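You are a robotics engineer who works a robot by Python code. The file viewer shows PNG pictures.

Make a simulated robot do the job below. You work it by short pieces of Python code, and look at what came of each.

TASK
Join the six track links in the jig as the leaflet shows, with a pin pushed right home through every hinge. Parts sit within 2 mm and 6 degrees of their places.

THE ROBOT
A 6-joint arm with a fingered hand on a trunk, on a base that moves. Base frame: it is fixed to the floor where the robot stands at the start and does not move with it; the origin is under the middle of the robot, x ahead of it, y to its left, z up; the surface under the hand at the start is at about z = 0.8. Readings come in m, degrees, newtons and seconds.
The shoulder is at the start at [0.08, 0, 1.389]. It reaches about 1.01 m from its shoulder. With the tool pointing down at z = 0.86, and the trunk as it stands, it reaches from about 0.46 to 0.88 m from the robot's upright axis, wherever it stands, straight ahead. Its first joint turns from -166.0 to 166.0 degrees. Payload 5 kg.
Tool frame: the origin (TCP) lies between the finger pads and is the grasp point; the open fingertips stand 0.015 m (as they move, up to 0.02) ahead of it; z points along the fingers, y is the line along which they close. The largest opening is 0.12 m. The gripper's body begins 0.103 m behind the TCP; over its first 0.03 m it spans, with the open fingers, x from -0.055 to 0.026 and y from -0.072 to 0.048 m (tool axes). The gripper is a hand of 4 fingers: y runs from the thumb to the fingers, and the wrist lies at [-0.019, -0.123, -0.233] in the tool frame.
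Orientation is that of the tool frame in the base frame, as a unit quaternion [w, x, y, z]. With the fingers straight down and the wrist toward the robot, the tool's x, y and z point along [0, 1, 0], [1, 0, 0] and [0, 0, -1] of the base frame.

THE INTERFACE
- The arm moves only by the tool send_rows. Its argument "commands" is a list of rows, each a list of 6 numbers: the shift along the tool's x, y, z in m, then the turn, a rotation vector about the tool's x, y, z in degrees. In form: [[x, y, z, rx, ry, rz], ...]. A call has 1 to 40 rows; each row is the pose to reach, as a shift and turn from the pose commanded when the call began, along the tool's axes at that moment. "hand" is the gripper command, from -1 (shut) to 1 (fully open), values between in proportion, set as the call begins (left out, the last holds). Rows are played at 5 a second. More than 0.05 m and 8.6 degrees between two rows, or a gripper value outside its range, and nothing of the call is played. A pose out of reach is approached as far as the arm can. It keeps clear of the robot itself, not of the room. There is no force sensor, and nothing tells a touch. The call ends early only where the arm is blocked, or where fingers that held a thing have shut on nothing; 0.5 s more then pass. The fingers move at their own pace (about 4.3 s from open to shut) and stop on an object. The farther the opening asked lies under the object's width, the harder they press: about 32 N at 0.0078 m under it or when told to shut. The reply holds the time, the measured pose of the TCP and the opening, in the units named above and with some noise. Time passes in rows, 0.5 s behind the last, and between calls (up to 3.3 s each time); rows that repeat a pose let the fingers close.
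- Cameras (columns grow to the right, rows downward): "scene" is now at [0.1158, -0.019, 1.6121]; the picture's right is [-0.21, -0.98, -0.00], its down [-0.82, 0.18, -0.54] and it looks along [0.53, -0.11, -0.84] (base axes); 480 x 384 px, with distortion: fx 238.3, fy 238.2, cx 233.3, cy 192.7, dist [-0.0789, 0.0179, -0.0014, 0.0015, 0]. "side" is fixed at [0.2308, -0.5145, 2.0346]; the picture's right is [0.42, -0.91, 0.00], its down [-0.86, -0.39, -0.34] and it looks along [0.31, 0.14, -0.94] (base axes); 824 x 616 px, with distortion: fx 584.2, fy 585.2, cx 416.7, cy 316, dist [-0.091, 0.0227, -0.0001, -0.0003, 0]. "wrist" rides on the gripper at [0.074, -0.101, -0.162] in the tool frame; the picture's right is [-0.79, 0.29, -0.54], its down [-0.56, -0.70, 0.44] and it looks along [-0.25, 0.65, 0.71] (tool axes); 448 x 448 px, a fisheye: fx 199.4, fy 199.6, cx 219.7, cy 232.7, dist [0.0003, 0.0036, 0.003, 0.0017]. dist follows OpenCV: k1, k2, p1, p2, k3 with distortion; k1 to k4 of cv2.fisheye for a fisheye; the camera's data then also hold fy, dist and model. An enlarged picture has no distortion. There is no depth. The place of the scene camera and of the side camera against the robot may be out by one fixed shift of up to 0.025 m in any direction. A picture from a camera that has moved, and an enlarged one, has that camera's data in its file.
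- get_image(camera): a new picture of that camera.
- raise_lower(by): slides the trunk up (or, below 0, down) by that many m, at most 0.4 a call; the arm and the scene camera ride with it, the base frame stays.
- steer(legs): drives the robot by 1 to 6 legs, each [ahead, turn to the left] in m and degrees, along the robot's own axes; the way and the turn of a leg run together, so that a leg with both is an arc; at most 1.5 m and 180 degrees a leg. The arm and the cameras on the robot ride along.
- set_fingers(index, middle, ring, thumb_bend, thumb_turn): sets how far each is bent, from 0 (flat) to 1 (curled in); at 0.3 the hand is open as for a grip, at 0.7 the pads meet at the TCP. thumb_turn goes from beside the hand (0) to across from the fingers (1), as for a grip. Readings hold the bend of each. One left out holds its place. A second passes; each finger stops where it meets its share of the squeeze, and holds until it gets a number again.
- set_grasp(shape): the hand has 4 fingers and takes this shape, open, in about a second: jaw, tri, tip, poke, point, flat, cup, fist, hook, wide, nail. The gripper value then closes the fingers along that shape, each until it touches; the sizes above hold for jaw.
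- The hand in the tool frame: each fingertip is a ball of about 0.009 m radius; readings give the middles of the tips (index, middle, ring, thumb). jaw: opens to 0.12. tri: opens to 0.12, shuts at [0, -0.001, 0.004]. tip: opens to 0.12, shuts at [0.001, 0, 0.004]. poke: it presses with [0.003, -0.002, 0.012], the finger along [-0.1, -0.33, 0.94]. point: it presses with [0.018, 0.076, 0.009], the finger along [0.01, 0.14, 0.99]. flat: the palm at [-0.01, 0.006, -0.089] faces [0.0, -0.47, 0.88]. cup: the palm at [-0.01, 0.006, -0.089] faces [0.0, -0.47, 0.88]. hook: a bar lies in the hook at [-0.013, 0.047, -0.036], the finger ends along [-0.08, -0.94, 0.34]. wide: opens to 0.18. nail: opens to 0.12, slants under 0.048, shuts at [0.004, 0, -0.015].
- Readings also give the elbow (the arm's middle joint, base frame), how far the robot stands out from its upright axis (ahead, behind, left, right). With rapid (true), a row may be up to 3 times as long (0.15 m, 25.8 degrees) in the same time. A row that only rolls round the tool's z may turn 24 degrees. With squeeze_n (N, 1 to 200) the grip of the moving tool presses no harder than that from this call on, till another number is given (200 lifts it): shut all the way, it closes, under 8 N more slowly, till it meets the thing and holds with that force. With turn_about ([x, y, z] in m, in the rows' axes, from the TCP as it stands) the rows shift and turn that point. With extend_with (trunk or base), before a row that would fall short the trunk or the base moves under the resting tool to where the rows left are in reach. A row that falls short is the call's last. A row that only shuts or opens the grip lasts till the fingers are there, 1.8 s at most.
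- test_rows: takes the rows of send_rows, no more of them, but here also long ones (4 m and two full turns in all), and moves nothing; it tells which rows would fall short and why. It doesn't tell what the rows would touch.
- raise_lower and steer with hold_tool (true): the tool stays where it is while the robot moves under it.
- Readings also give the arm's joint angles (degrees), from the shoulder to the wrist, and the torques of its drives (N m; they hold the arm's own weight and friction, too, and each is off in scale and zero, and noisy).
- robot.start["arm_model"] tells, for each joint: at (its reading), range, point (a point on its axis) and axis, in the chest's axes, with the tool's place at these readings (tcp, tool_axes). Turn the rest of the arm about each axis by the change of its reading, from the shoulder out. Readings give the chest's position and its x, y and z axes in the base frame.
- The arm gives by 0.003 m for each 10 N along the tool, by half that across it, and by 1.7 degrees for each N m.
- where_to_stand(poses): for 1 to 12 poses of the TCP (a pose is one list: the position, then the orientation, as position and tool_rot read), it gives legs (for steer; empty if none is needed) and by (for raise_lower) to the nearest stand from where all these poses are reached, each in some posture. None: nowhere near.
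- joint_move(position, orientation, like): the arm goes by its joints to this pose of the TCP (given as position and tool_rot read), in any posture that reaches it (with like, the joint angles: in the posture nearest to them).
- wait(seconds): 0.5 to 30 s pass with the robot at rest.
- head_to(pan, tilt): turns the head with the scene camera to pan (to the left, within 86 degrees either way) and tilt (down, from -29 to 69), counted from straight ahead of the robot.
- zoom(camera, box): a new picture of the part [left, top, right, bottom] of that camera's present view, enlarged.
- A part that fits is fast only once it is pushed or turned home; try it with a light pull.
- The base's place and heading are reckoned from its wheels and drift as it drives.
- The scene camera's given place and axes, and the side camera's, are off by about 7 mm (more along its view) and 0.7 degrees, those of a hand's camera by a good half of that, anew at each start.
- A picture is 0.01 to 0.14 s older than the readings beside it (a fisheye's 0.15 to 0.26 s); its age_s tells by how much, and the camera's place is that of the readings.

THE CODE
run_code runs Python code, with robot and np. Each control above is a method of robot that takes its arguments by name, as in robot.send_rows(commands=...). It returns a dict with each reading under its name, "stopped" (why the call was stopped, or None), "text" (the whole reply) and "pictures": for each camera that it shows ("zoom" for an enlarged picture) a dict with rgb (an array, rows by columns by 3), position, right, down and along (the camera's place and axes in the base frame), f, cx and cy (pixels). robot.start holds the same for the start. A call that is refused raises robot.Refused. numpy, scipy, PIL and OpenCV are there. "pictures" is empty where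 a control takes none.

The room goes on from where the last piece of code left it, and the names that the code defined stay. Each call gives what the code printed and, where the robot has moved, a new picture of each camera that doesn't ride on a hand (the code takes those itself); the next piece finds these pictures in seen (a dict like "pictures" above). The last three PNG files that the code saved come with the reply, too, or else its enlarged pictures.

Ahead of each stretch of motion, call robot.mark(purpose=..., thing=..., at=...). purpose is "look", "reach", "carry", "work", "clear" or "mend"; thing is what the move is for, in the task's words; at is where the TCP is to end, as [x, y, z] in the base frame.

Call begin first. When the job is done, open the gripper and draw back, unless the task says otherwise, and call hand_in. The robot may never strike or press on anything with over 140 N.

Request:
begin()

```text
The code runs in /workdir/runs/start0.
time_s: 0.0
position: [0.4258, -0.5753, 1.0458]
tool_rot: [0.0, 0.707, 0.707, 0.0]
finger_gap: 0.1196
shape: jaw
bend: [0.3, 0.3, 0.3, 0.3, 0.97]
fingertips: [[0.0076, 0.068, 0.0042], [-0.0138, 0.069, 0.0051], [-0.0366, 0.0688, 0.0001], [0.0001, -0.0696, 0.0018]]
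joint angles: [69.5, 46.6, 0.0, 74.2, 35.4, -103.2, -55.8]
joint torques: [-1.21, 28.6, 2.59, 10.18, 1.29, 0.84, 0.29]
elbow: [0.1932, -0.3032, 1.1394]
trunk travel left (down, up): [-0.668, 0.172]
robot x, y, heading: [-0.0006, 0.0067, -0.2]
stands out: [0.516, 0.296, 0.338, 0.649]
chest position: [0.0007, 0.0005, 1.3891]
chest axes: [[1.0, 0.0, -0.0001], [0.0, 1.0, 0.0002], [0.0001, -0.0002, 1.0]]
head pan, tilt: [-12.3, 57.2]
at 0 s; pictures: scene, side
```

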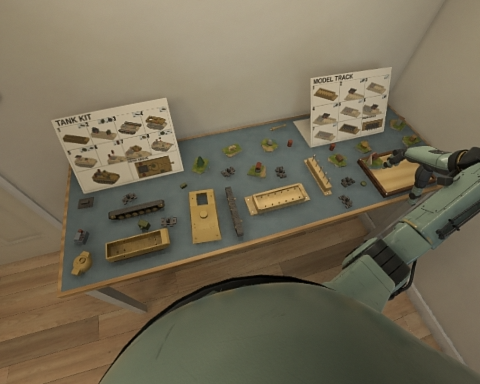

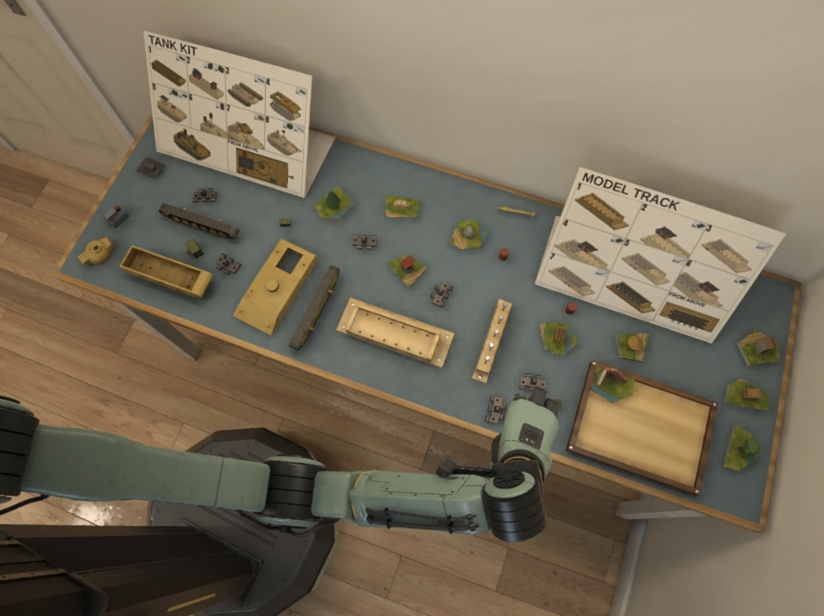

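```python
from PIL import Image
import json
print(robot.start.keys())
print(robot.start.get('arm_model'))
def sv(p,name,scale=1):
    im=Image.fromarray(np.asarray(p['rgb']).astype('uint8'))
    if scale!=1: im=im.resize((int(im.width*scale),int(im.height*scale)),Image.LANCZOS)
    im.save(name)
r=robot.zoom(camera='side',box=[530,160,795,350])
print(r.keys(), {k:(v if k!='rgb' else v.shape) for k,v in r['pictures']['zoom'].items()})
sv(r['pictures']['zoom'],'a.png')
r=robot.zoom(camera='scene',box=[300,60,400,150])
print({k:(v if k!='rgb' else v.shape) for k,v in r['pictures']['zoom'].items()})
sv(r['pictures']['zoom'],'b.png')
r=robot.zoom(camera='side',box=[325,220,565,430])
sv(r['pictures']['zoom'],'c.png')
```

```text
dict_keys(['stopped', 'text', 'time_s', 'position', 'tool_rot', 'finger_gap', 'shape', 'bend', 'fingertips', 'joint angles', 'joint torques', 'elbow', 'trunk travel left (down, up)', 'robot x, y, heading', 'stands out', 'chest position', 'chest axes', 'head pan, tilt', 'pictures', 'arm_model'])
{'at': [69.55, 46.63, 0.0, 74.18, 35.37, -103.22, -55.76], 'range': [[-164.0, 164.0], [-66.0, 124.0], [0.0, 0.0], [2.0, 147.0], [-164.0, 164.0], [-115.0, 115.0], [-172.0, 172.0]], 'point': [[0.0799, 0.0003, 0.1051], [0.0799, 0.0003, 0.0001], [0.111, -0.0829, -0.0838], [0.1926, -0.302, -0.2513], [0.2322, -0.4081, -0.2288], [0.3016, -0.594, -0.1103], [0.3437, -0.594, -0.1662]], 'axis': [[0.0001, -0.0002, -1.0], [-0.937, -0.3494, 0.0], [0.0, 0.0, 0.0], [-0.937, -0.3494, 0.0], [0.3001, -0.8046, 0.5125], [-0.6604, -0.5629, -0.497], [0.6015, -0.0003, -0.7989]], 'slides': [False, False, False, False, False, False, False], 'tcp': [0.4244, -0.5747, -0.3434], 'tool_axes': [[0.0, 1.0, -0.0004], [1.0, 0.0, -0.0004], [-0.0004, -0.0004, -1.0]]}
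dict_keys(['stopped', 'text', '2.93 times; it has an f, cx and cy of its own', 'pictures']) {'position': array([ 0.2308, -0.5145,  2.0346]), 'right': array([ 0.4163, -0.9092,  0.    ]), 'down': array([-0.8552, -0.3916, -0.3396]), 'along': array([ 0.3088,  0.1414, -0.9406]), 'f': 1710.4, 'cx': -333.2, 'cy': 492.9, 'age_s': 0.079, 'rgb': (613, 824, 3)}
{'position': array([ 0.1158, -0.019 ,  1.6121]), 'right': array([-2.123e-01, -9.772e-01, -2.000e-04]), 'down': array([-0.8214,  0.1785, -0.5417]), 'along': array([ 0.5294, -0.1148, -0.8406]), 'f': 946.2, 'cx': -242.0, 'cy': 554.5, 'age_s': 0.044, 'rgb': (384, 480, 3)}
at 0 s; pictures: a.png, b.png, c.png
```

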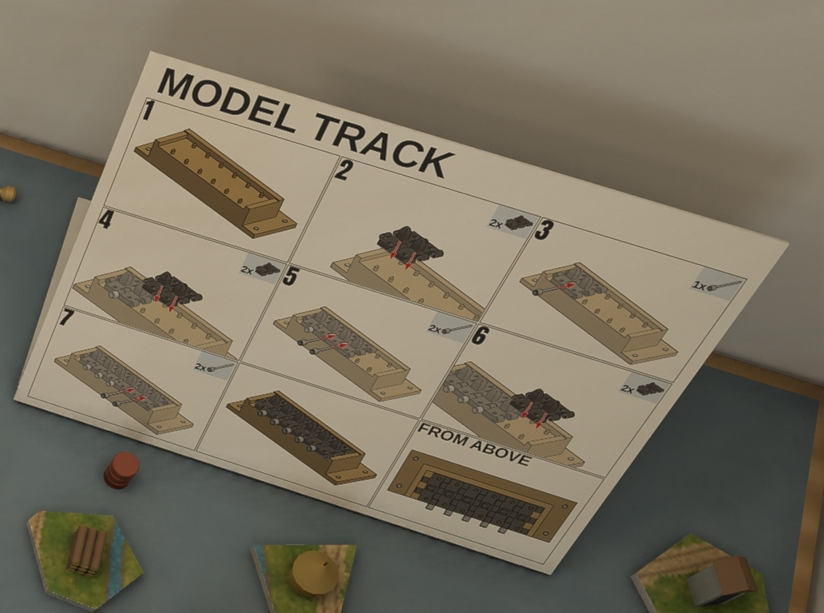

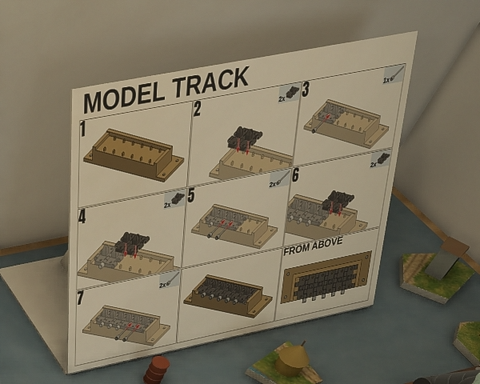

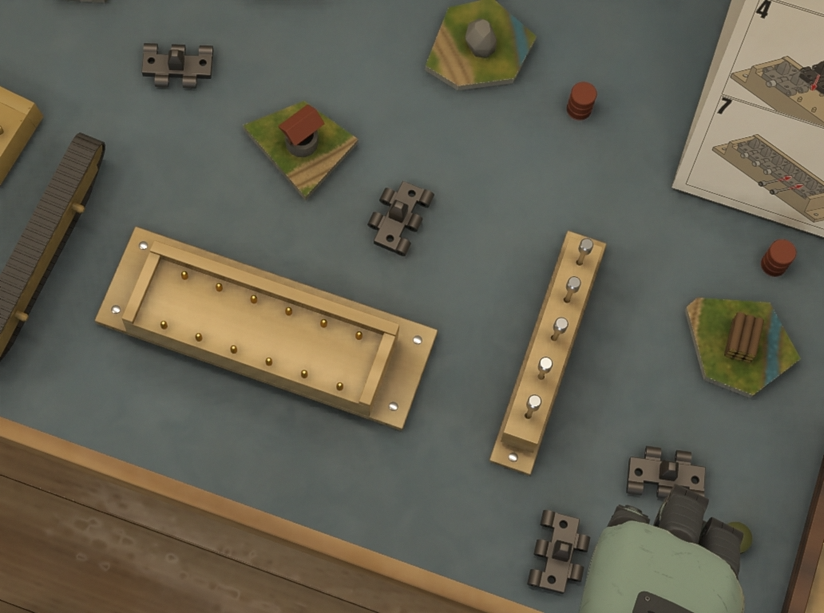

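```python
def z(cam,box,name=None,scale=1):
    r=robot.zoom(camera=cam,box=[int(b) for b in box]); p=r['pictures']['zoom']
    if name: sv(p,name,scale)
    return p
z('side',[565,175,700,275],'a.png')
z('side',[640,200,775,300],'b.png')
z('side',[600,265,735,345],'c.png')
```

```text
at 0 s; pictures: a.png, b.png, c.png
```

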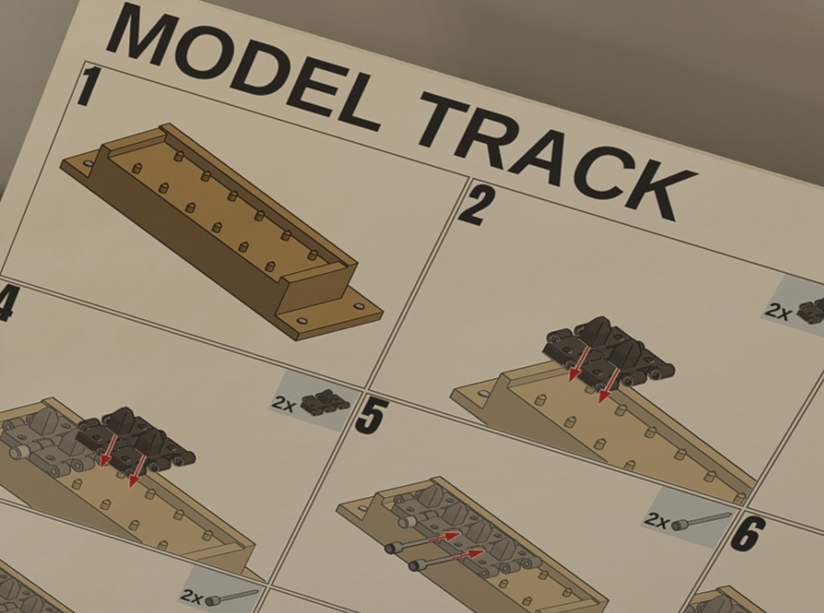

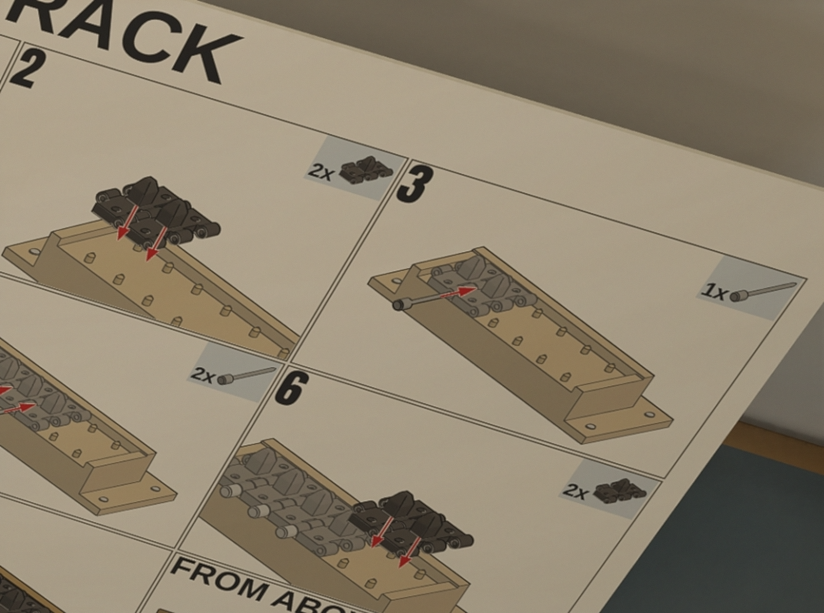

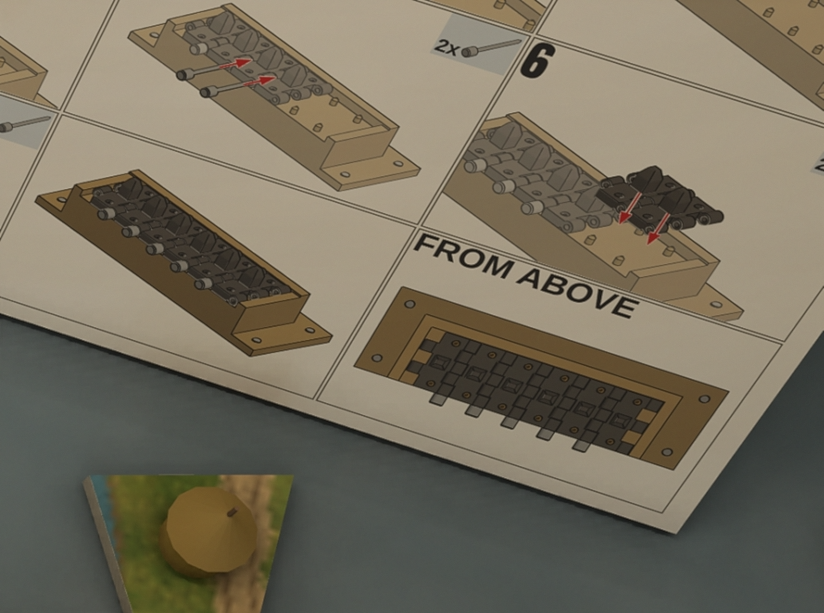

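```python
z('side',[652,296,724,346],'a.png')
z('scene',[355,110,388,137],'b.png',2)
z('side',[620,212,700,262],'c.png')
```

```text
at 0 s; pictures: a.png, b.png, c.png
```

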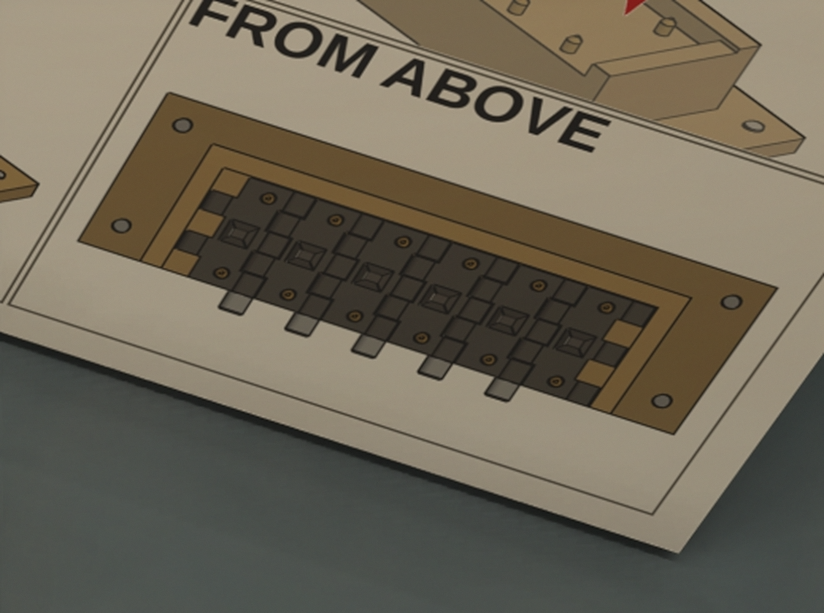

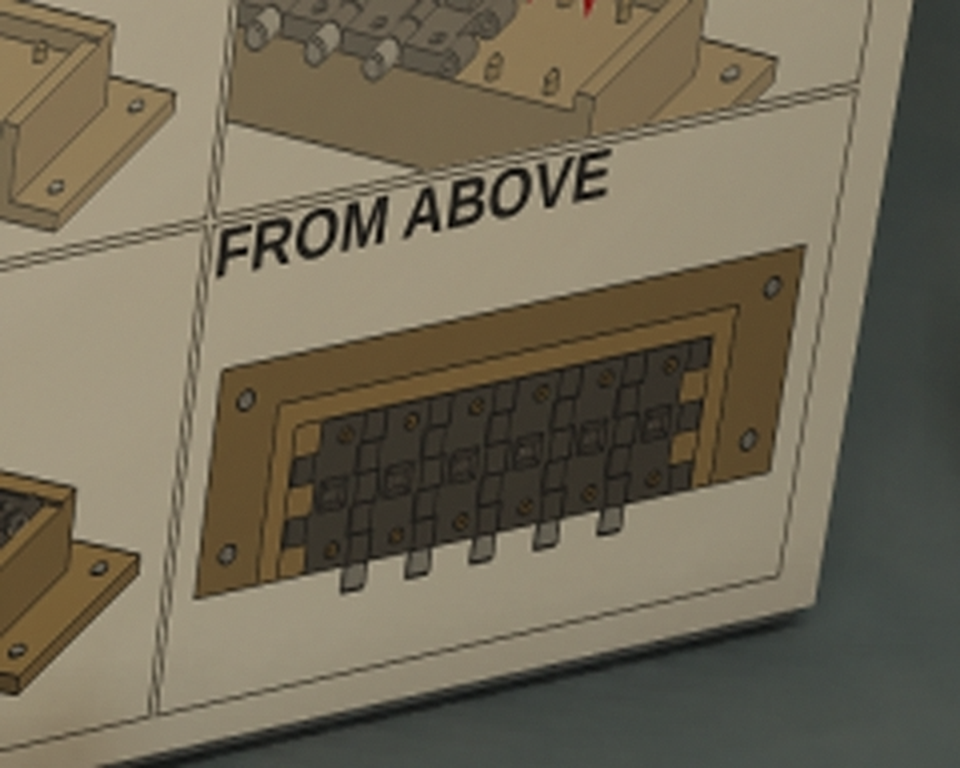

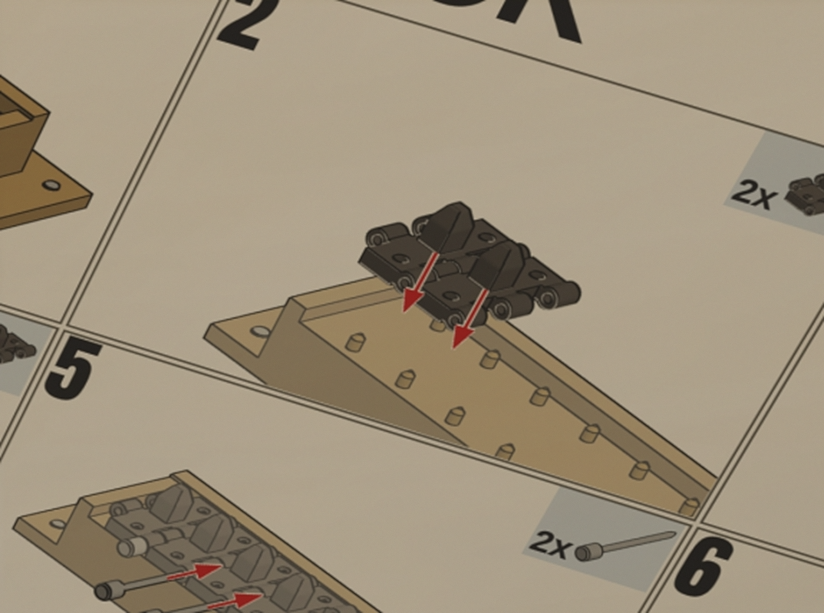

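```python
z('side',[60,130,330,330],'a.png')
z('side',[330,280,465,380],'b.png')
z('side',[440,290,575,430],'c.png')
```

```text
at 0 s; pictures: a.png, b.png, c.png
```

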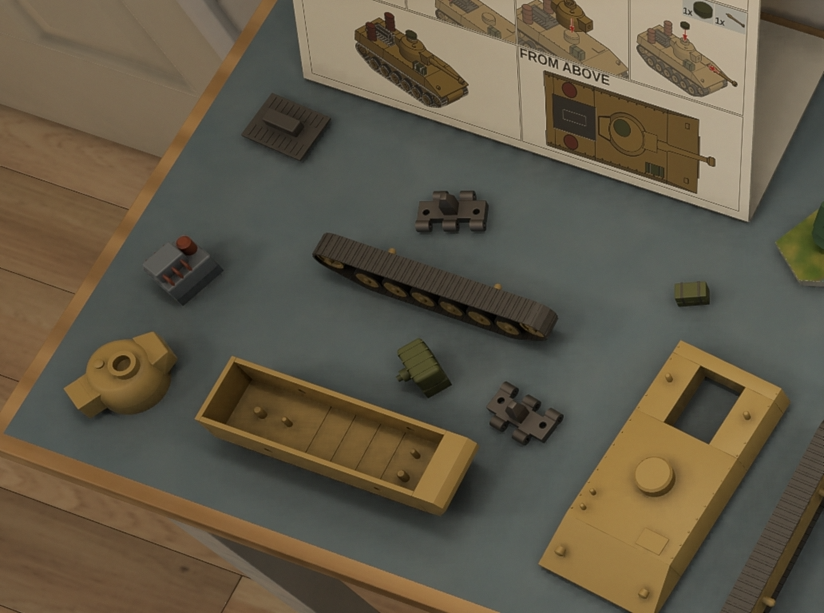

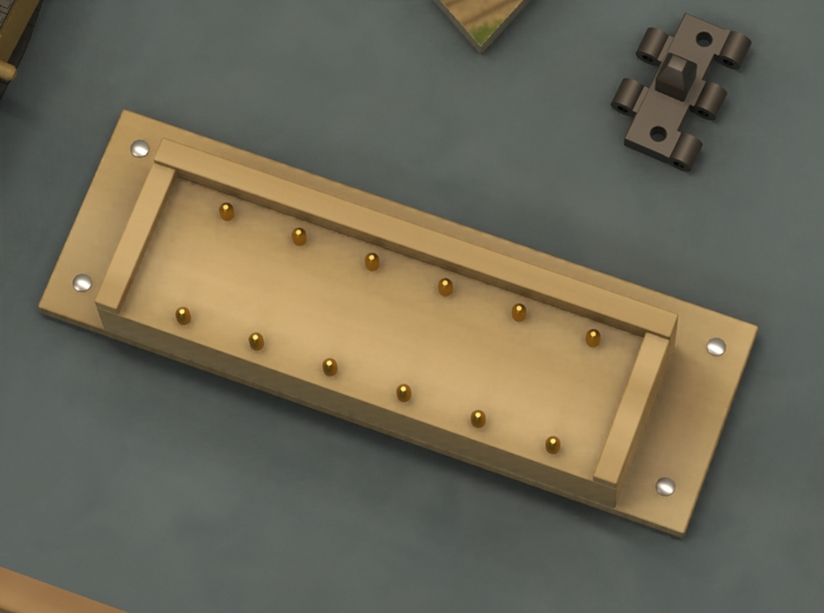

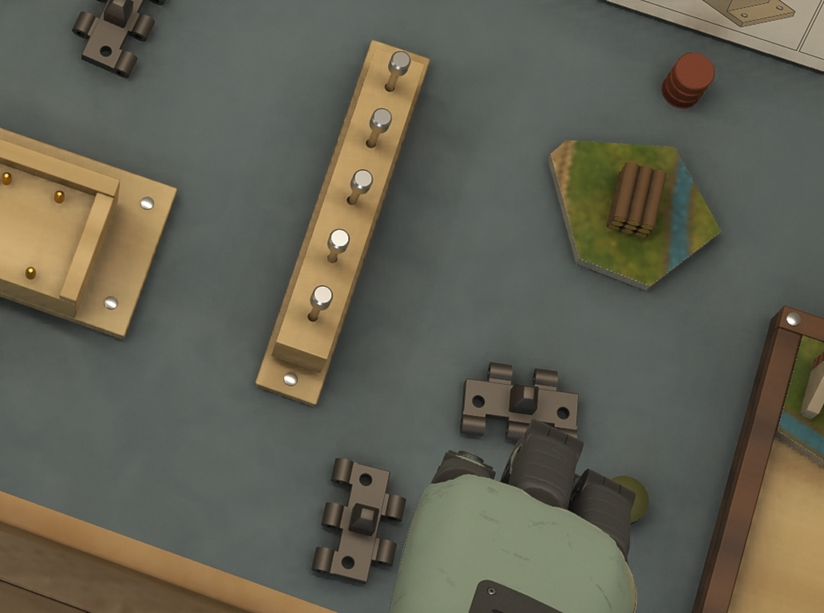

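```python
r=robot.get_image(camera='wrist'); print(r['text']); W0=r['pictures']['wrist']; print({k:(v if k!='rgb' else v.shape) for k,v in W0.items()})
sv(W0,'a.png',2)
z('scene',[235,150,345,225],'b.png',2)
z('scene',[295,145,375,215],'c.png',2)
print(robot.start['text'])
```

```text
taken
{'position': array([ 0.3225, -0.5002,  1.2066]), 'right': array([ 0.2882, -0.7894,  0.542 ]), 'down': array([-0.701 , -0.5595, -0.442 ]), 'along': array([ 0.6523, -0.2526, -0.7147]), 'f': 199.4, 'cx': 219.7, 'cy': 232.7, 'fy': 199.6, 'dist': array([0.0003, 0.0036, 0.003 , 0.0017]), 'model': 'fisheye', 'age_s': 0.178, 'rgb': (448, 448, 3)}
time_s: 0.0
position: [0.4258, -0.5753, 1.0458]
tool_rot: [0.0, 0.707, 0.707, 0.0]
finger_gap: 0.1196
shape: jaw
bend: [0.3, 0.3, 0.3, 0.3, 0.97]
fingertips: [[0.0076, 0.068, 0.0042], [-0.0138, 0.069, 0.0051], [-0.0366, 0.0688, 0.0001], [0.0001, -0.0696, 0.0018]]
joint angles: [69.5, 46.6, 0.0, 74.2, 35.4, -103.2, -55.8]
joint torques: [-1.21, 28.6, 2.59, 10.18, 1.29, 0.84, 0.29]
elbow: [0.1932, -0.3032, 1.1394]
trunk travel left (down, up): [-0.668, 0.172]
robot x, y, heading: [-0.0006, 0.0067, -0.2]
stands out: [0.516, 0.296, 0.338, 0.649]
chest position: [0.0007, 0.0005, 1.3891]
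chest axes: [[1.0, 0.0, -0.0001], [0.0, 1.0, 0.0002], [0.0001, -0.0002, 1.0]]
head pan, tilt: [-12.3, 57.2]
at 0 s; pictures: a.png, b.png, c.png
```

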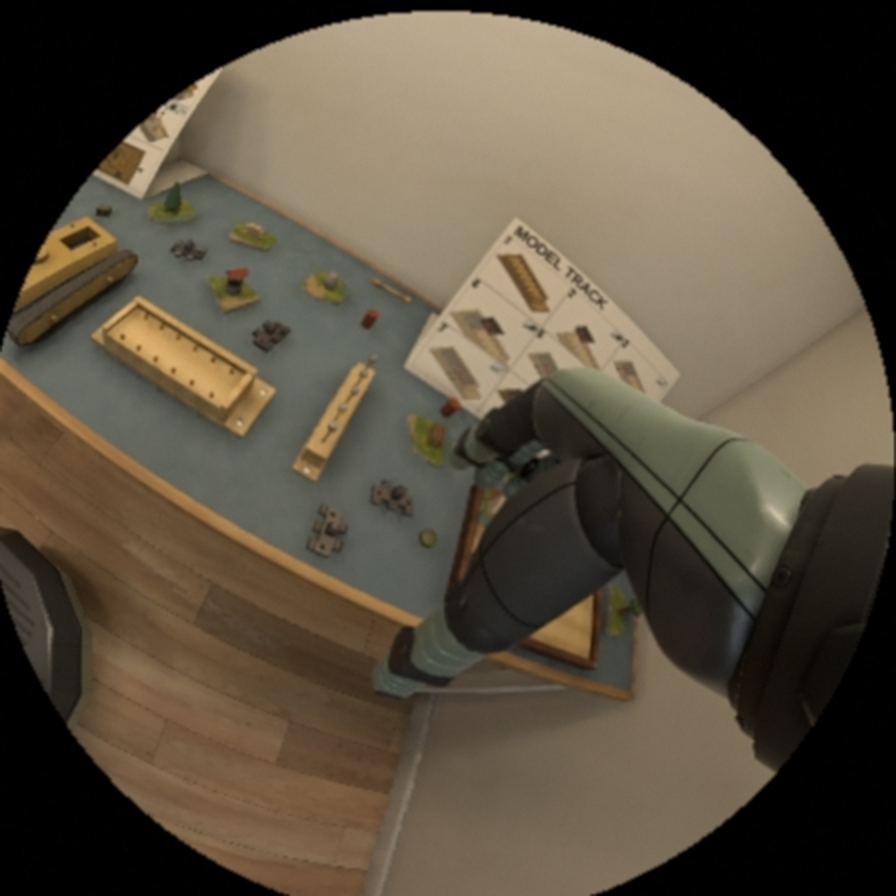

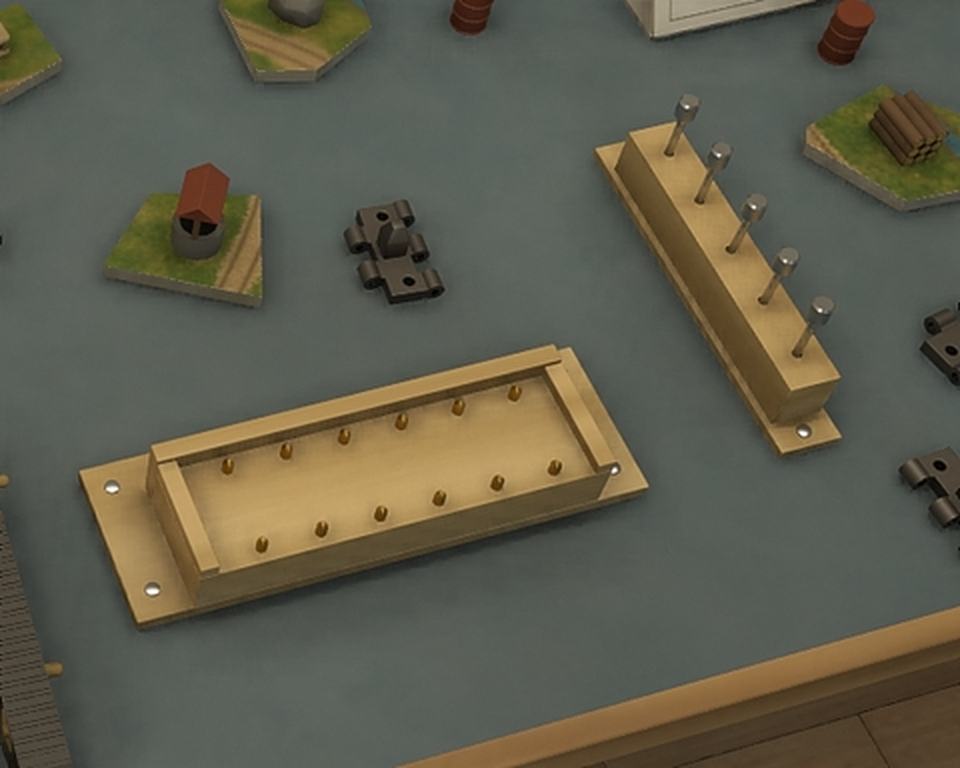

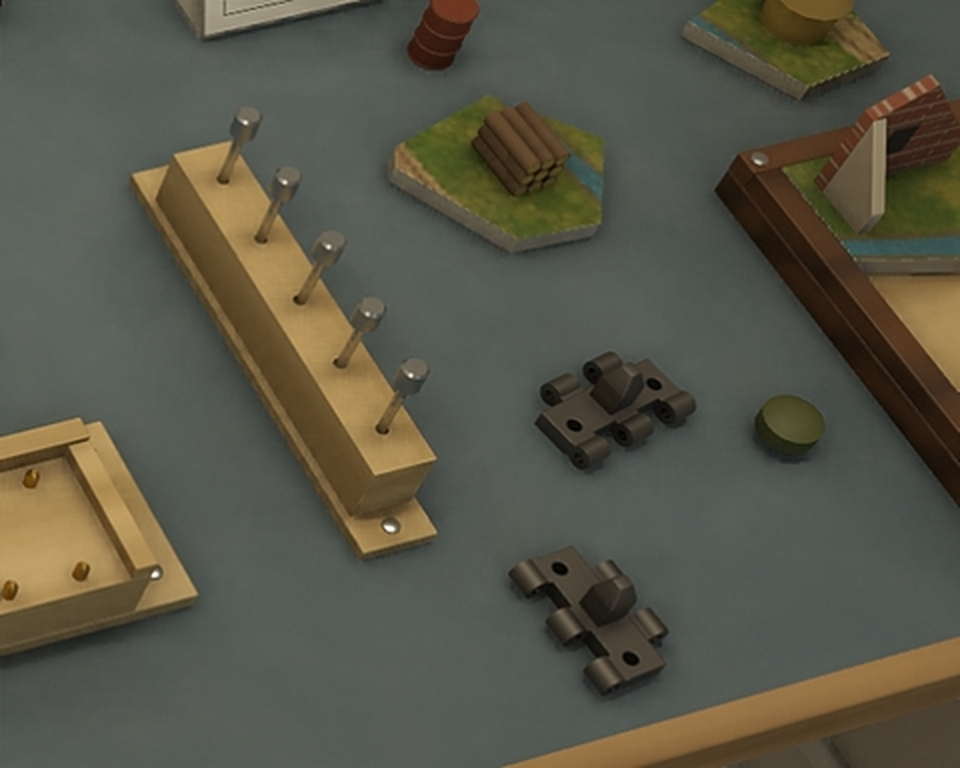

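```python
import cv2, pickle
from scipy.spatial.transform import Rotation as Rot
from scipy.optimize import least_squares
np.set_printoptions(precision=4,suppress=True,linewidth=160)
def camR(p): 
    M=np.array([p['right'],p['down'],p['along']],float).T
    U,_,Vt=np.linalg.svd(M); return U@Vt
def proj(p,X):
    X=np.atleast_2d(X); c=(X-p['position'])@camR(p)
    fy=p.get('fy',p['f'])
    if p.get('model')=='fisheye':
        r=np.hypot(c[:,0],c[:,1]); th=np.arctan2(r,c[:,2]); k=p['dist']
        td=th*(1+k[0]*th**2+k[1]*th**4+k[2]*th**6+k[3]*th**8)
        x=c[:,0]/r*td; y=c[:,1]/r*td
    else:
        x=c[:,0]/c[:,2]; y=c[:,1]/c[:,2]
        if 'dist' in p and p['dist'] is not None:
            k1,k2,p1,p2,k3=p['dist']; r2=x*x+y*y; g=1+k1*r2+k2*r2*r2+k3*r2**3
            x,y=x*g+2*p1*x*y+p2*(r2+2*x*x), y*g+p1*(r2+2*y*y)+2*p2*x*y
    return np.stack([p['f']*x+p['cx'],fy*y+p['cy']],1)
def ray(p,uv):
    d=np.array([(uv[0]-p['cx'])/p['f'],(uv[1]-p['cy'])/p.get('fy',p['f']),1.0]); d=camR(p)@d
    return d/np.linalg.norm(d)
def onz(p,uv,zz):
    d=ray(p,uv); return p['position']+d*(zz-p['position'][2])/d[2]
def info(p): return {k:(v if k!='rgb' else v.shape) for k,v in p.items()}
A={}
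A['w_l56']=z('wrist',[142,222,217,297],'a.png',2); print(info(A['w_l56']))
A['w_rack']=z('wrist',[130,170,205,245],'b.png',2); print(info(A['w_rack']))
A['w_jig']=z('wrist',[42,135,142,235],'c.png',2); print(info(A['w_jig']))
print(info(robot.start['pictures']['side']))
```

```text
{'position': array([ 0.3225, -0.5002,  1.2066]), 'right': array([ 0.2882, -0.7894,  0.542 ]), 'down': array([-0.701 , -0.5595, -0.442 ]), 'along': array([ 0.6523, -0.2526, -0.7147]), 'f': 1084.9, 'cx': 462.4, 'cy': 63.6, 'age_s': 0.178, 'rgb': (448, 448, 3)}
{'position': array([ 0.3225, -0.5002,  1.2066]), 'right': array([ 0.2882, -0.7894,  0.542 ]), 'down': array([-0.701 , -0.5595, -0.442 ]), 'along': array([ 0.6523, -0.2526, -0.7147]), 'f': 1049.2, 'cx': 525.5, 'cy': 372.5, 'age_s': 0.178, 'rgb': (448, 448, 3)}
{'position': array([ 0.3225, -0.5002,  1.2066]), 'right': array([ 0.2882, -0.7894,  0.542 ]), 'down': array([-0.701 , -0.5595, -0.442 ]), 'along': array([ 0.6523, -0.2526, -0.7147]), 'f': 457.9, 'cx': 635.8, 'cy': 394.8, 'age_s': 0.178, 'rgb': (448, 448, 3)}
{'position': array([ 0.2308, -0.5145,  2.0346]), 'right': array([ 0.4163, -0.9092,  0.    ]), 'down': array([-0.8552, -0.3916, -0.3396]), 'along': array([ 0.3088,  0.1414, -0.9406]), 'f': 584.2, 'cx': 416.7, 'cy': 316.0, 'fy': 585.2, 'dist': array([-0.091 ,  0.0227, -0.0001, -0.0003,  0.    ]), 'model': 'radial', 'age_s': 0.079, 'rgb': (616, 824, 3)}
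at 0 s; pictures: a.png, b.png, c.png
```

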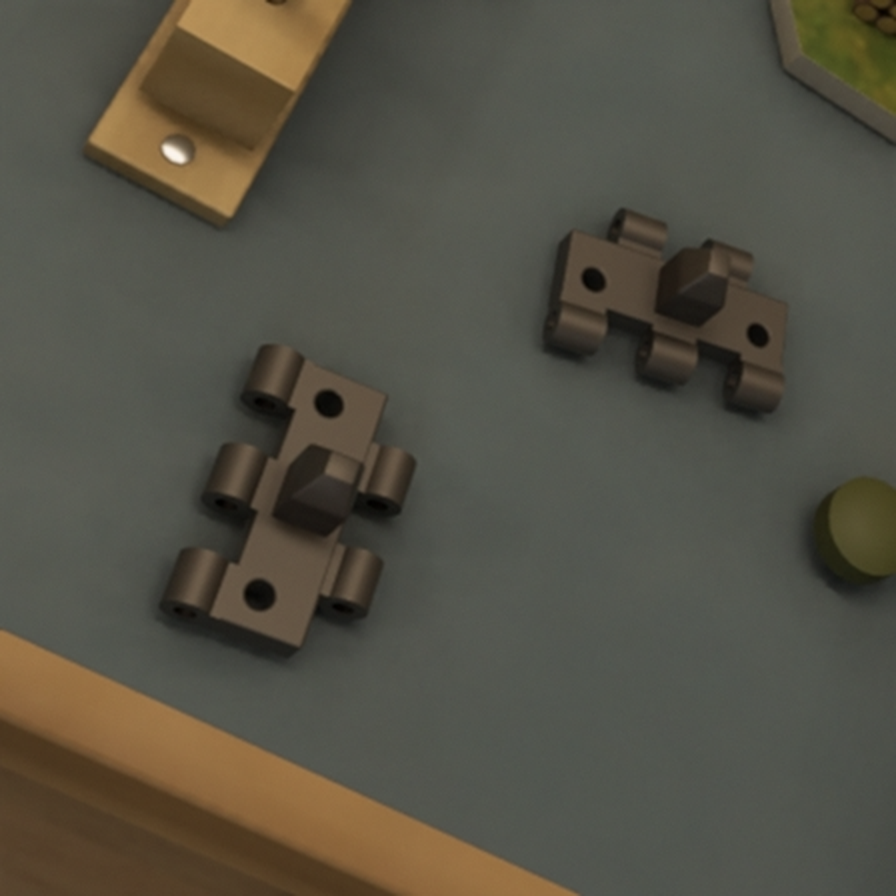

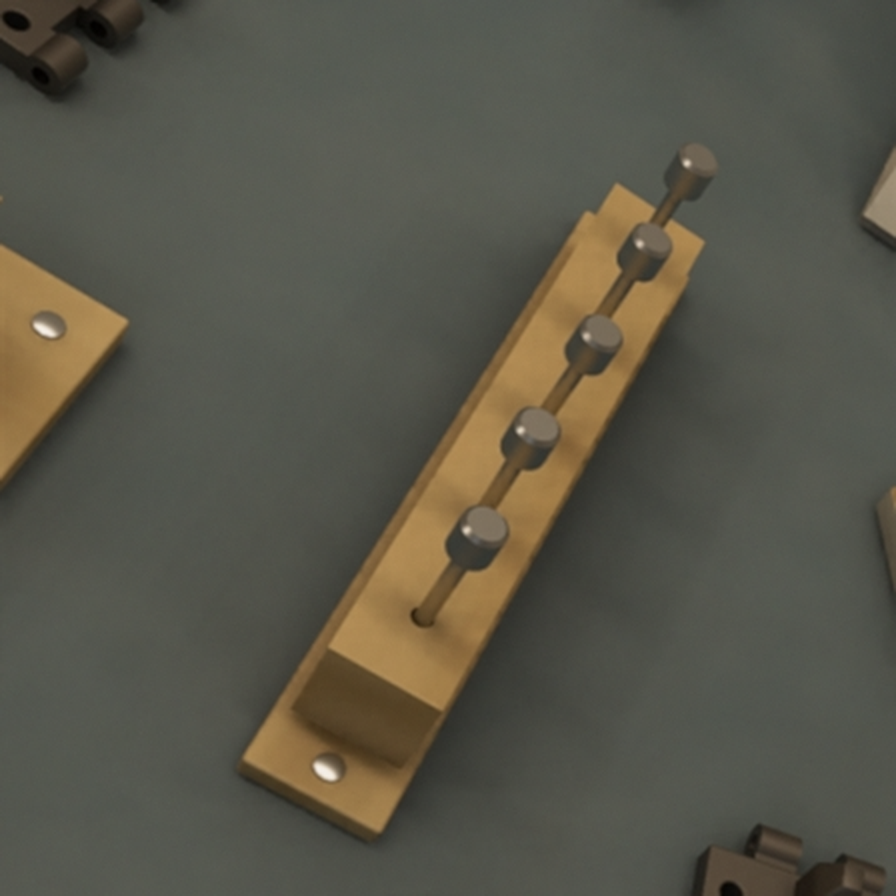

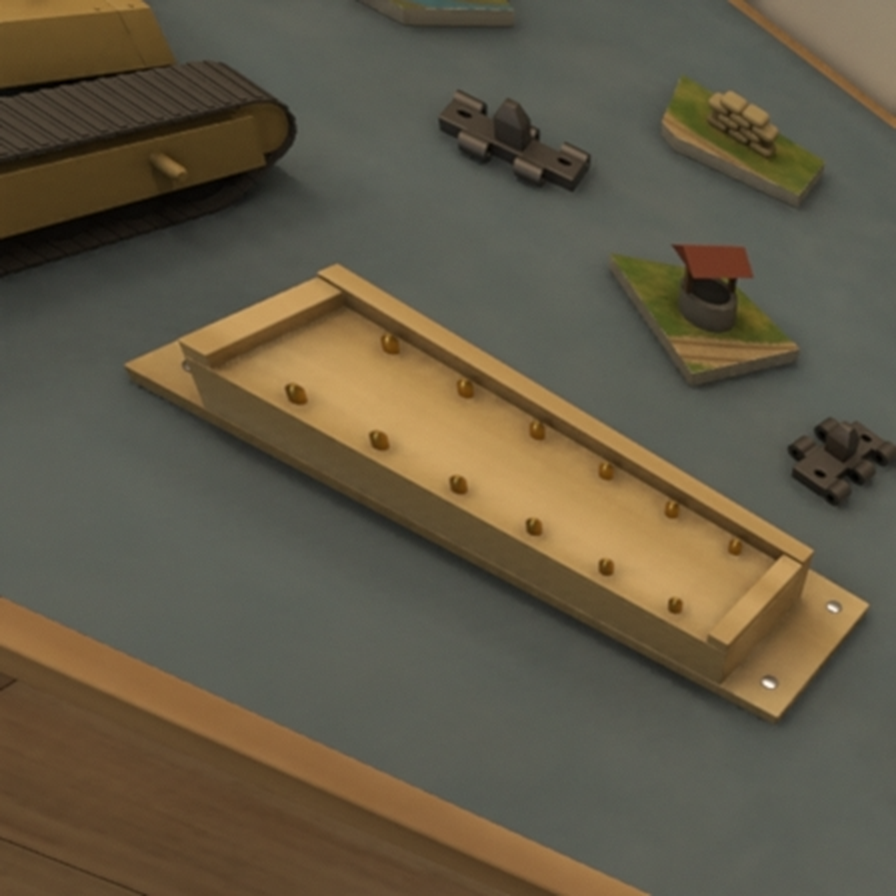

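```python
def mosaic(ps,name,cols=3,size=400):
    rows=(len(ps)+cols-1)//cols
    M=Image.new('RGB',(cols*size,rows*size))
    for i,p in enumerate(ps):
        a=p['rgb'] if isinstance(p,dict) else p
        im=Image.fromarray(np.asarray(a).astype('uint8')); s=min(im.size)
        im=im.crop(((im.width-s)//2,(im.height-s)//2,(im.width+s)//2,(im.height+s)//2)).resize((size,size),Image.LANCZOS)
        M.paste(im,((i%cols)*size,(i//cols)*size))
    M.save(name)
def zc(cam,u,v,w,name=None,scale=1):
    asp={'side':616/824,'scene':0.8,'wrist':1}[cam]
    return z(cam,[round(u-w/2),round(v-w*asp/2),round(u+w/2),round(v+w*asp/2)],name,scale)
def gam(p,g=0.6): 
    a=p['rgb'] if isinstance(p,dict) else p
    return (255*(np.asarray(a)/255.)**g).astype('uint8')
LS=[(205,194),(228,265),(364,241),(442,294),(533,381),(496,408)]
LC=[(129,199),(169,222),(228,172),(280,172),(348,182),(345,201)]
mosaic([gam(zc('side',u,v,48)) for u,v in LS],'a.png')
mosaic([gam(zc('scene',u,v,26)) for u,v in LC],'b.png')
mosaic([gam(zc('wrist',u,v,w)) for u,v,w in [(94,125,22),(135,167,24),(196,249,26),(164,265,28)]],'c.png',2,550)
```

```text
at 0 s; pictures: a.png, b.png, c.png
```

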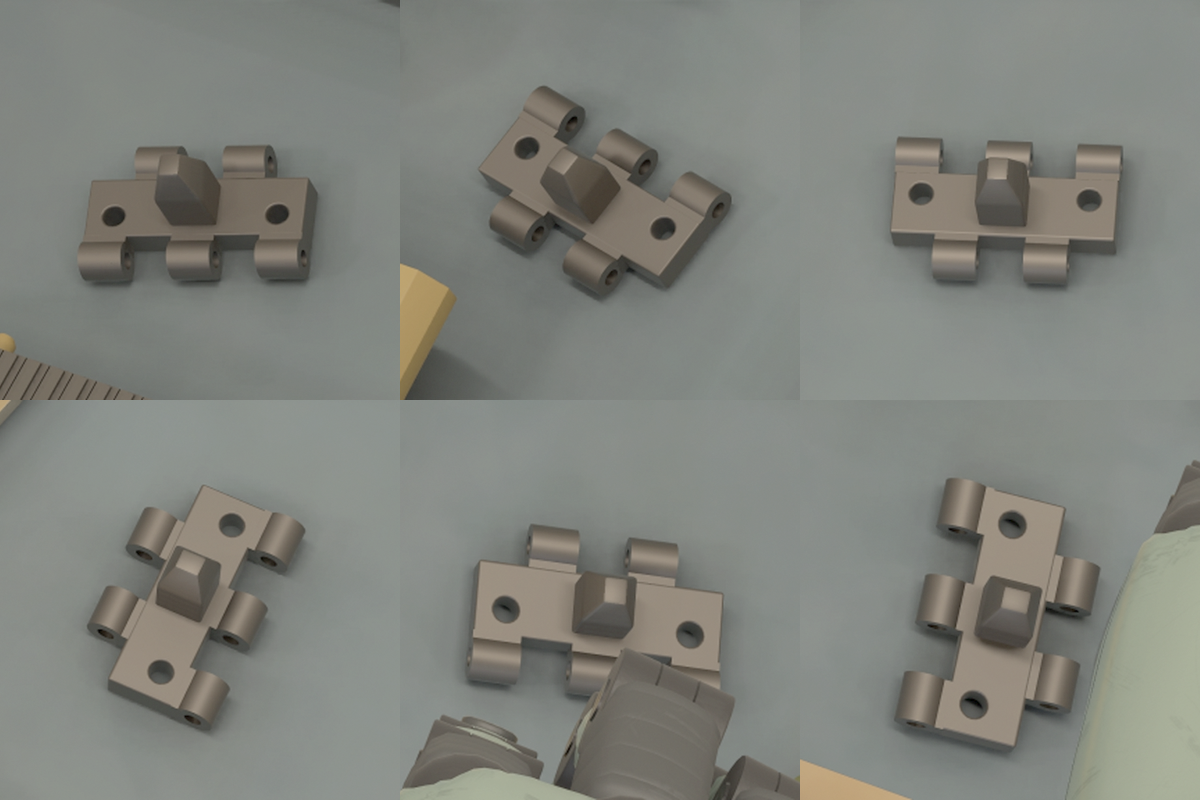

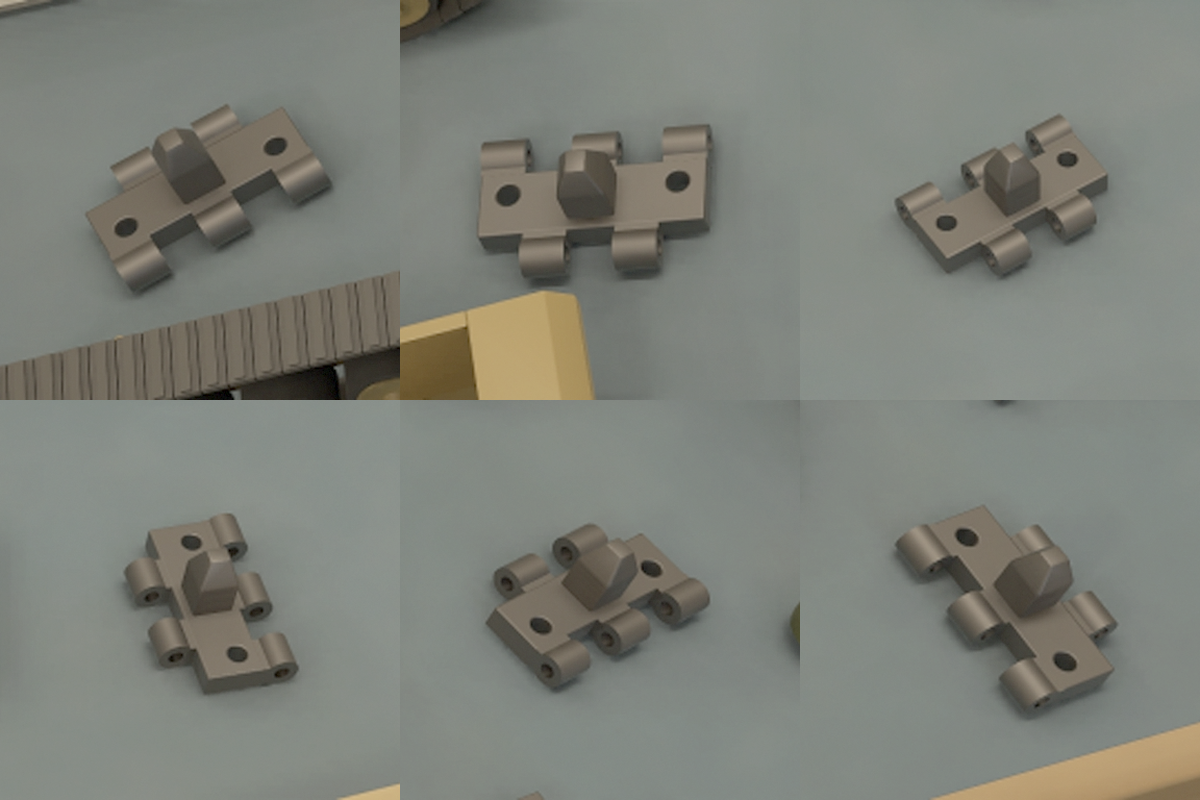

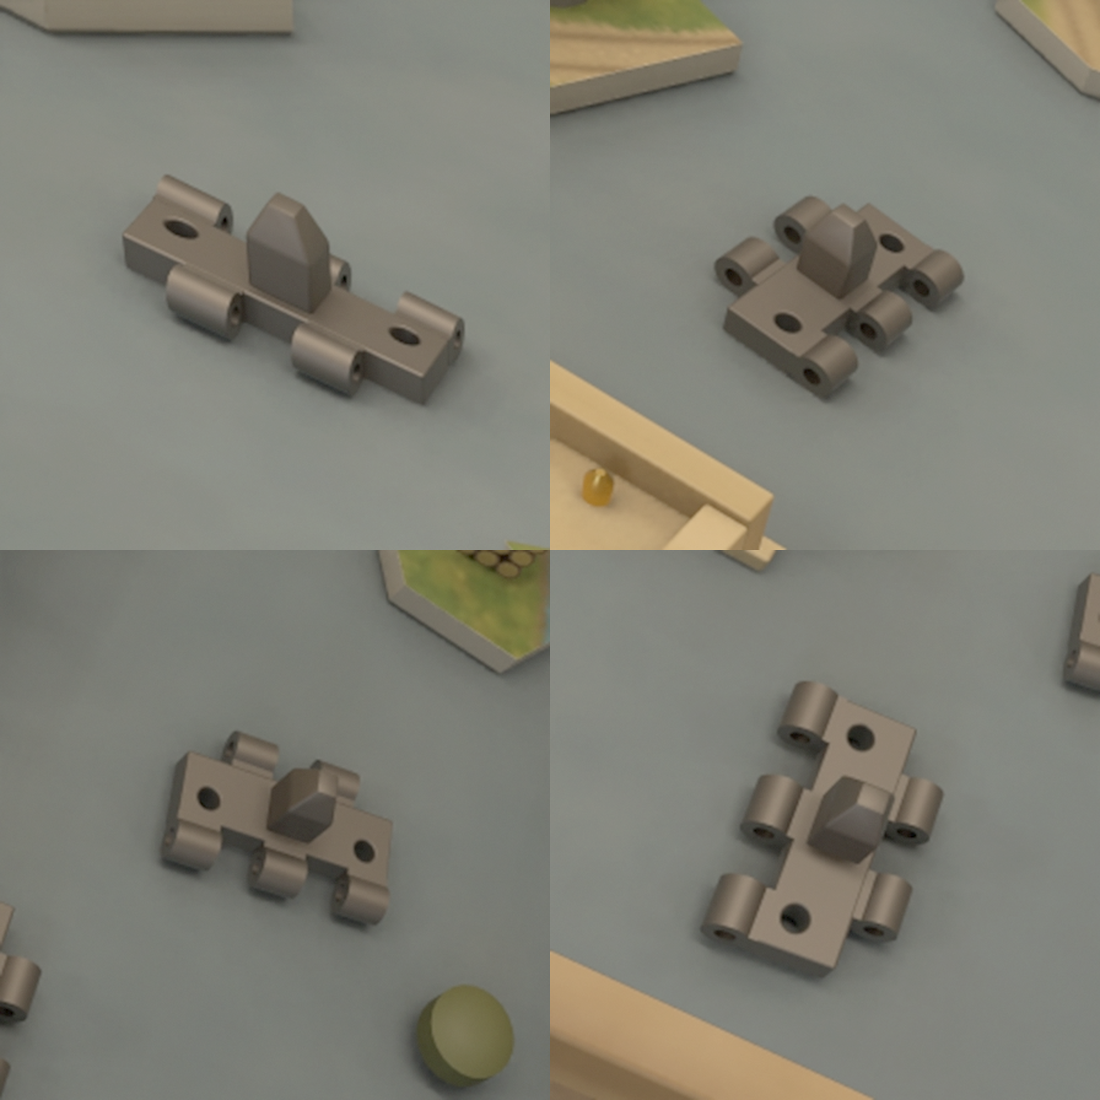

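```python
from scipy.ndimage import map_coordinates, gaussian_filter, gaussian_filter1d
def ell(p,uv,rmax,pol=+1,ch='r',rmin=2,n=48):
    a=np.asarray(p['rgb']).astype(float)
    g={'r':a[...,0],'b':a[...,2],'rb':a[...,0]-a[...,2],'g':a.mean(2),'br':a[...,2]/(a[...,0]+5)*100}[ch]
    g=gaussian_filter(g,0.7); c=np.array(uv,float)
    for it in range(3):
        pts=[]
        for t in np.linspace(0,2*np.pi,n,endpoint=False):
            rs=np.arange(rmin,rmax,0.25); d=np.array([np.cos(t),np.sin(t)])
            v=map_coordinates(g,[c[1]+rs*d[1],c[0]+rs*d[0]],order=1,mode='nearest')
            dv=pol*gaussian_filter1d(v,3,order=1); i=np.argmax(dv); pts.append(c+rs[i]*d)
        pts=np.array(pts,np.float32); keep=np.ones(len(pts),bool)
        for k in range(4):
            e=cv2.fitEllipse(pts[keep]); cc=np.array(e[0]); th=np.radians(e[2])
            q=(pts-cc)@np.array([[np.cos(th),-np.sin(th)],[np.sin(th),np.cos(th)]])
            res=(np.hypot(q[:,0]/(e[1][0]/2),q[:,1]/(e[1][1]/2))-1)*np.mean(e[1])/2
            keep=np.abs(res)<=max(0.4,np.percentile(np.abs(res),75))
        c=cc
    return c,e,res[keep].std()
def draw(p,pts=(),ells=(),lines=(),g=0.6,s=2,col=(0,255,0)):
    a=cv2.resize(gam(p,g),None,fx=s,fy=s,interpolation=cv2.INTER_CUBIC)
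    f=lambda q:(int(round(((q[0]+.5)*s-.5)*16)),int(round(((q[1]+.5)*s-.5)*16)))
    for q in pts: cv2.circle(a,f(q),32,(255,0,0),-1,cv2.LINE_AA,4)
    for e in ells: cv2.ellipse(a,(((e[0][0]+.5)*s-.5,(e[0][1]+.5)*s-.5),(e[1][0]*s,e[1][1]*s),e[2]),col,1,cv2.LINE_AA)
    for L in lines:
        for i in range(len(L)-1): 
            if np.abs(L[i]).max()<1e4 and np.abs(L[i+1]).max()<1e4: cv2.line(a,f(L[i]),f(L[i+1]),col,1,cv2.LINE_AA,4)
    return a
def unm(p,uv,size=400):
    h,w=p['rgb'].shape[:2]; s=min(h,w); return np.array([(uv[0]%size)*s/size+(w-s)//2,(uv[1]%size)*s/size+(h-s)//2])
def nrm(p,uv): return np.array([(uv[0]-p['cx'])/p['f'],(uv[1]-p['cy'])/p['f']])
OBS=[] # (view, name, xy)
HS=[[(114,215),(277,213)],[(526,148),(663,228)],[(921,194),(1089,200)],[(232,525),(161,671)],[(506,609),(690,634)],[(1012,524),(973,704)]]
HC=[[(126,227),(275,146)],[(508,194),(677,181)],[(946,222),(1067,159)],[(191,542),(237,654)],[(541,625),(651,568)],[(967,537),(1065,662)]]
out=[]
for cam,LL,HH,w in [('side',LS,HS,48),('scene',LC,HC,26)]:
    for i,(u,v) in enumerate(LL):
        p=zc(cam,u,v,w); A[cam,'L%d'%i]=p; es=[]
        for j in range(2):
            c,e,sd=ell(p,unm(p,HH[i][j]),30 if cam=='side' else 17,rmin=11 if cam=='side' else 4); es.append(e)
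            OBS.append((cam,'L%d_%d'%(i,j),nrm(p,c))); print(cam,i,j,c,np.round(e[1],1),round(sd,2),p['f'])
        out.append(draw(p,ells=es))
mosaic(out,'a.png',4,300)
out=[]
for i,(u,v,w),hh in zip([2,3,4,5],[(94,125,22),(135,167,24),(196,249,26),(164,265,28)],[[(181,229),(404,336)],[(891,242),(788,322)],[(208,798),(364,850)],[(860,737),(795,918)]]):
    p=zc('wrist',u,v,w); A['w0','L%d'%i]=p; es=[]
    for j in range(2):
        c,e,sd=ell(p,unm(p,hh[j],550),18,rmin=4); es.append(e)
        OBS.append(('w0','L%d_%d'%(i,j),nrm(p,c))); print(i,j,c,np.round(e[1],1),round(sd,2),p['f'])
    out.append(draw(p,ells=es))
mosaic(out,'b.png',2,500)
```

```text
side 0 0 [278.8004 331.2509] [30.1 36.5] 0.12 8448.7
side 0 1 [529.3685 327.9355] [30.3 37.1] 0.15 8448.7
side 1 0 [298.974  226.8217] [33.7 39.7] 0.18 8448.7
side 1 1 [507.7812 350.064 ] [34.5 39.7] 0.11 8448.7
side 2 0 [290.2962 296.7465] [34.3 38.7] 0.15 8448.7
side 2 1 [547.8099 306.9204] [34.4 38.7] 0.15 8448.7
side 3 0 [459.9881 191.7827] [37.  40.3] 0.17 8448.7
side 3 1 [351.2216 416.7057] [37.8 41.1] 0.13 8448.7
side 4 0 [266.8069 320.9633] [41.  44.5] 0.16 8448.7
side 4 1 [548.9603 359.5684] [41.  44.5] 0.14 8448.7
side 5 0 [430.0412 191.0343] [42.3 44.9] 0.11 8448.7
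side 5 1 [371.0368 467.0929] [42.8 45.8] 0.15 8448.7
scene 0 0 [168.6784 218.0638] [17.1 23.6] 0.14 3378.0
scene 0 1 [312.0041 140.2188] [16.6 23.3] 0.16 3378.0
scene 1 0 [151.3724 187.2267] [20.1 25. ] 0.14 3378.0
scene 1 1 [314.1375 173.8313] [20.3 24.4] 0.14 3378.0
scene 2 0 [188.0969 213.6794] [15.5 20.6] 0.18 3378.0
scene 2 1 [304.2553 152.6419] [15.  20.1] 0.16 3378.0
scene 3 0 [231.2755 136.4842] [14.8 20.2] 0.16 3378.0
scene 3 1 [275.2993 243.7054] [15.3 20.7] 0.15 3378.0
scene 4 0 [182.6235 216.4776] [15.  22.4] 0.15 3378.0
scene 4 1 [288.8695 161.7477] [14.6 21.9] 0.18 3378.0
scene 5 0 [207.654  131.4704] [16.1 23.6] 0.19 3378.0
scene 5 1 [301.7719 250.8544] [16.7 24.3] 0.14 3378.0
2 0 [147.1878 186.5198] [12.1 29.8] 0.14 1671.3
2 1 [329.0464 273.7074] [11.6 27.1] 0.15 1671.3
3 0 [277.5772 197.7839] [12.8 21.6] 0.16 1671.3
3 1 [193.1812 262.7146] [14.3 23.9] 0.12 1671.3
4 0 [169.5307 202.1876] [16.8 21.1] 0.14 1671.3
4 1 [296.0878 245.0696] [15.4 20. ] 0.11 1671.3
5 0 [252.6356 152.6411] [21.  23.9] 0.11 1671.3
5 1 [199.3897 299.9435] [24.5 25.6] 0.12 1671.3
at 0 s; pictures: a.png, b.png
```

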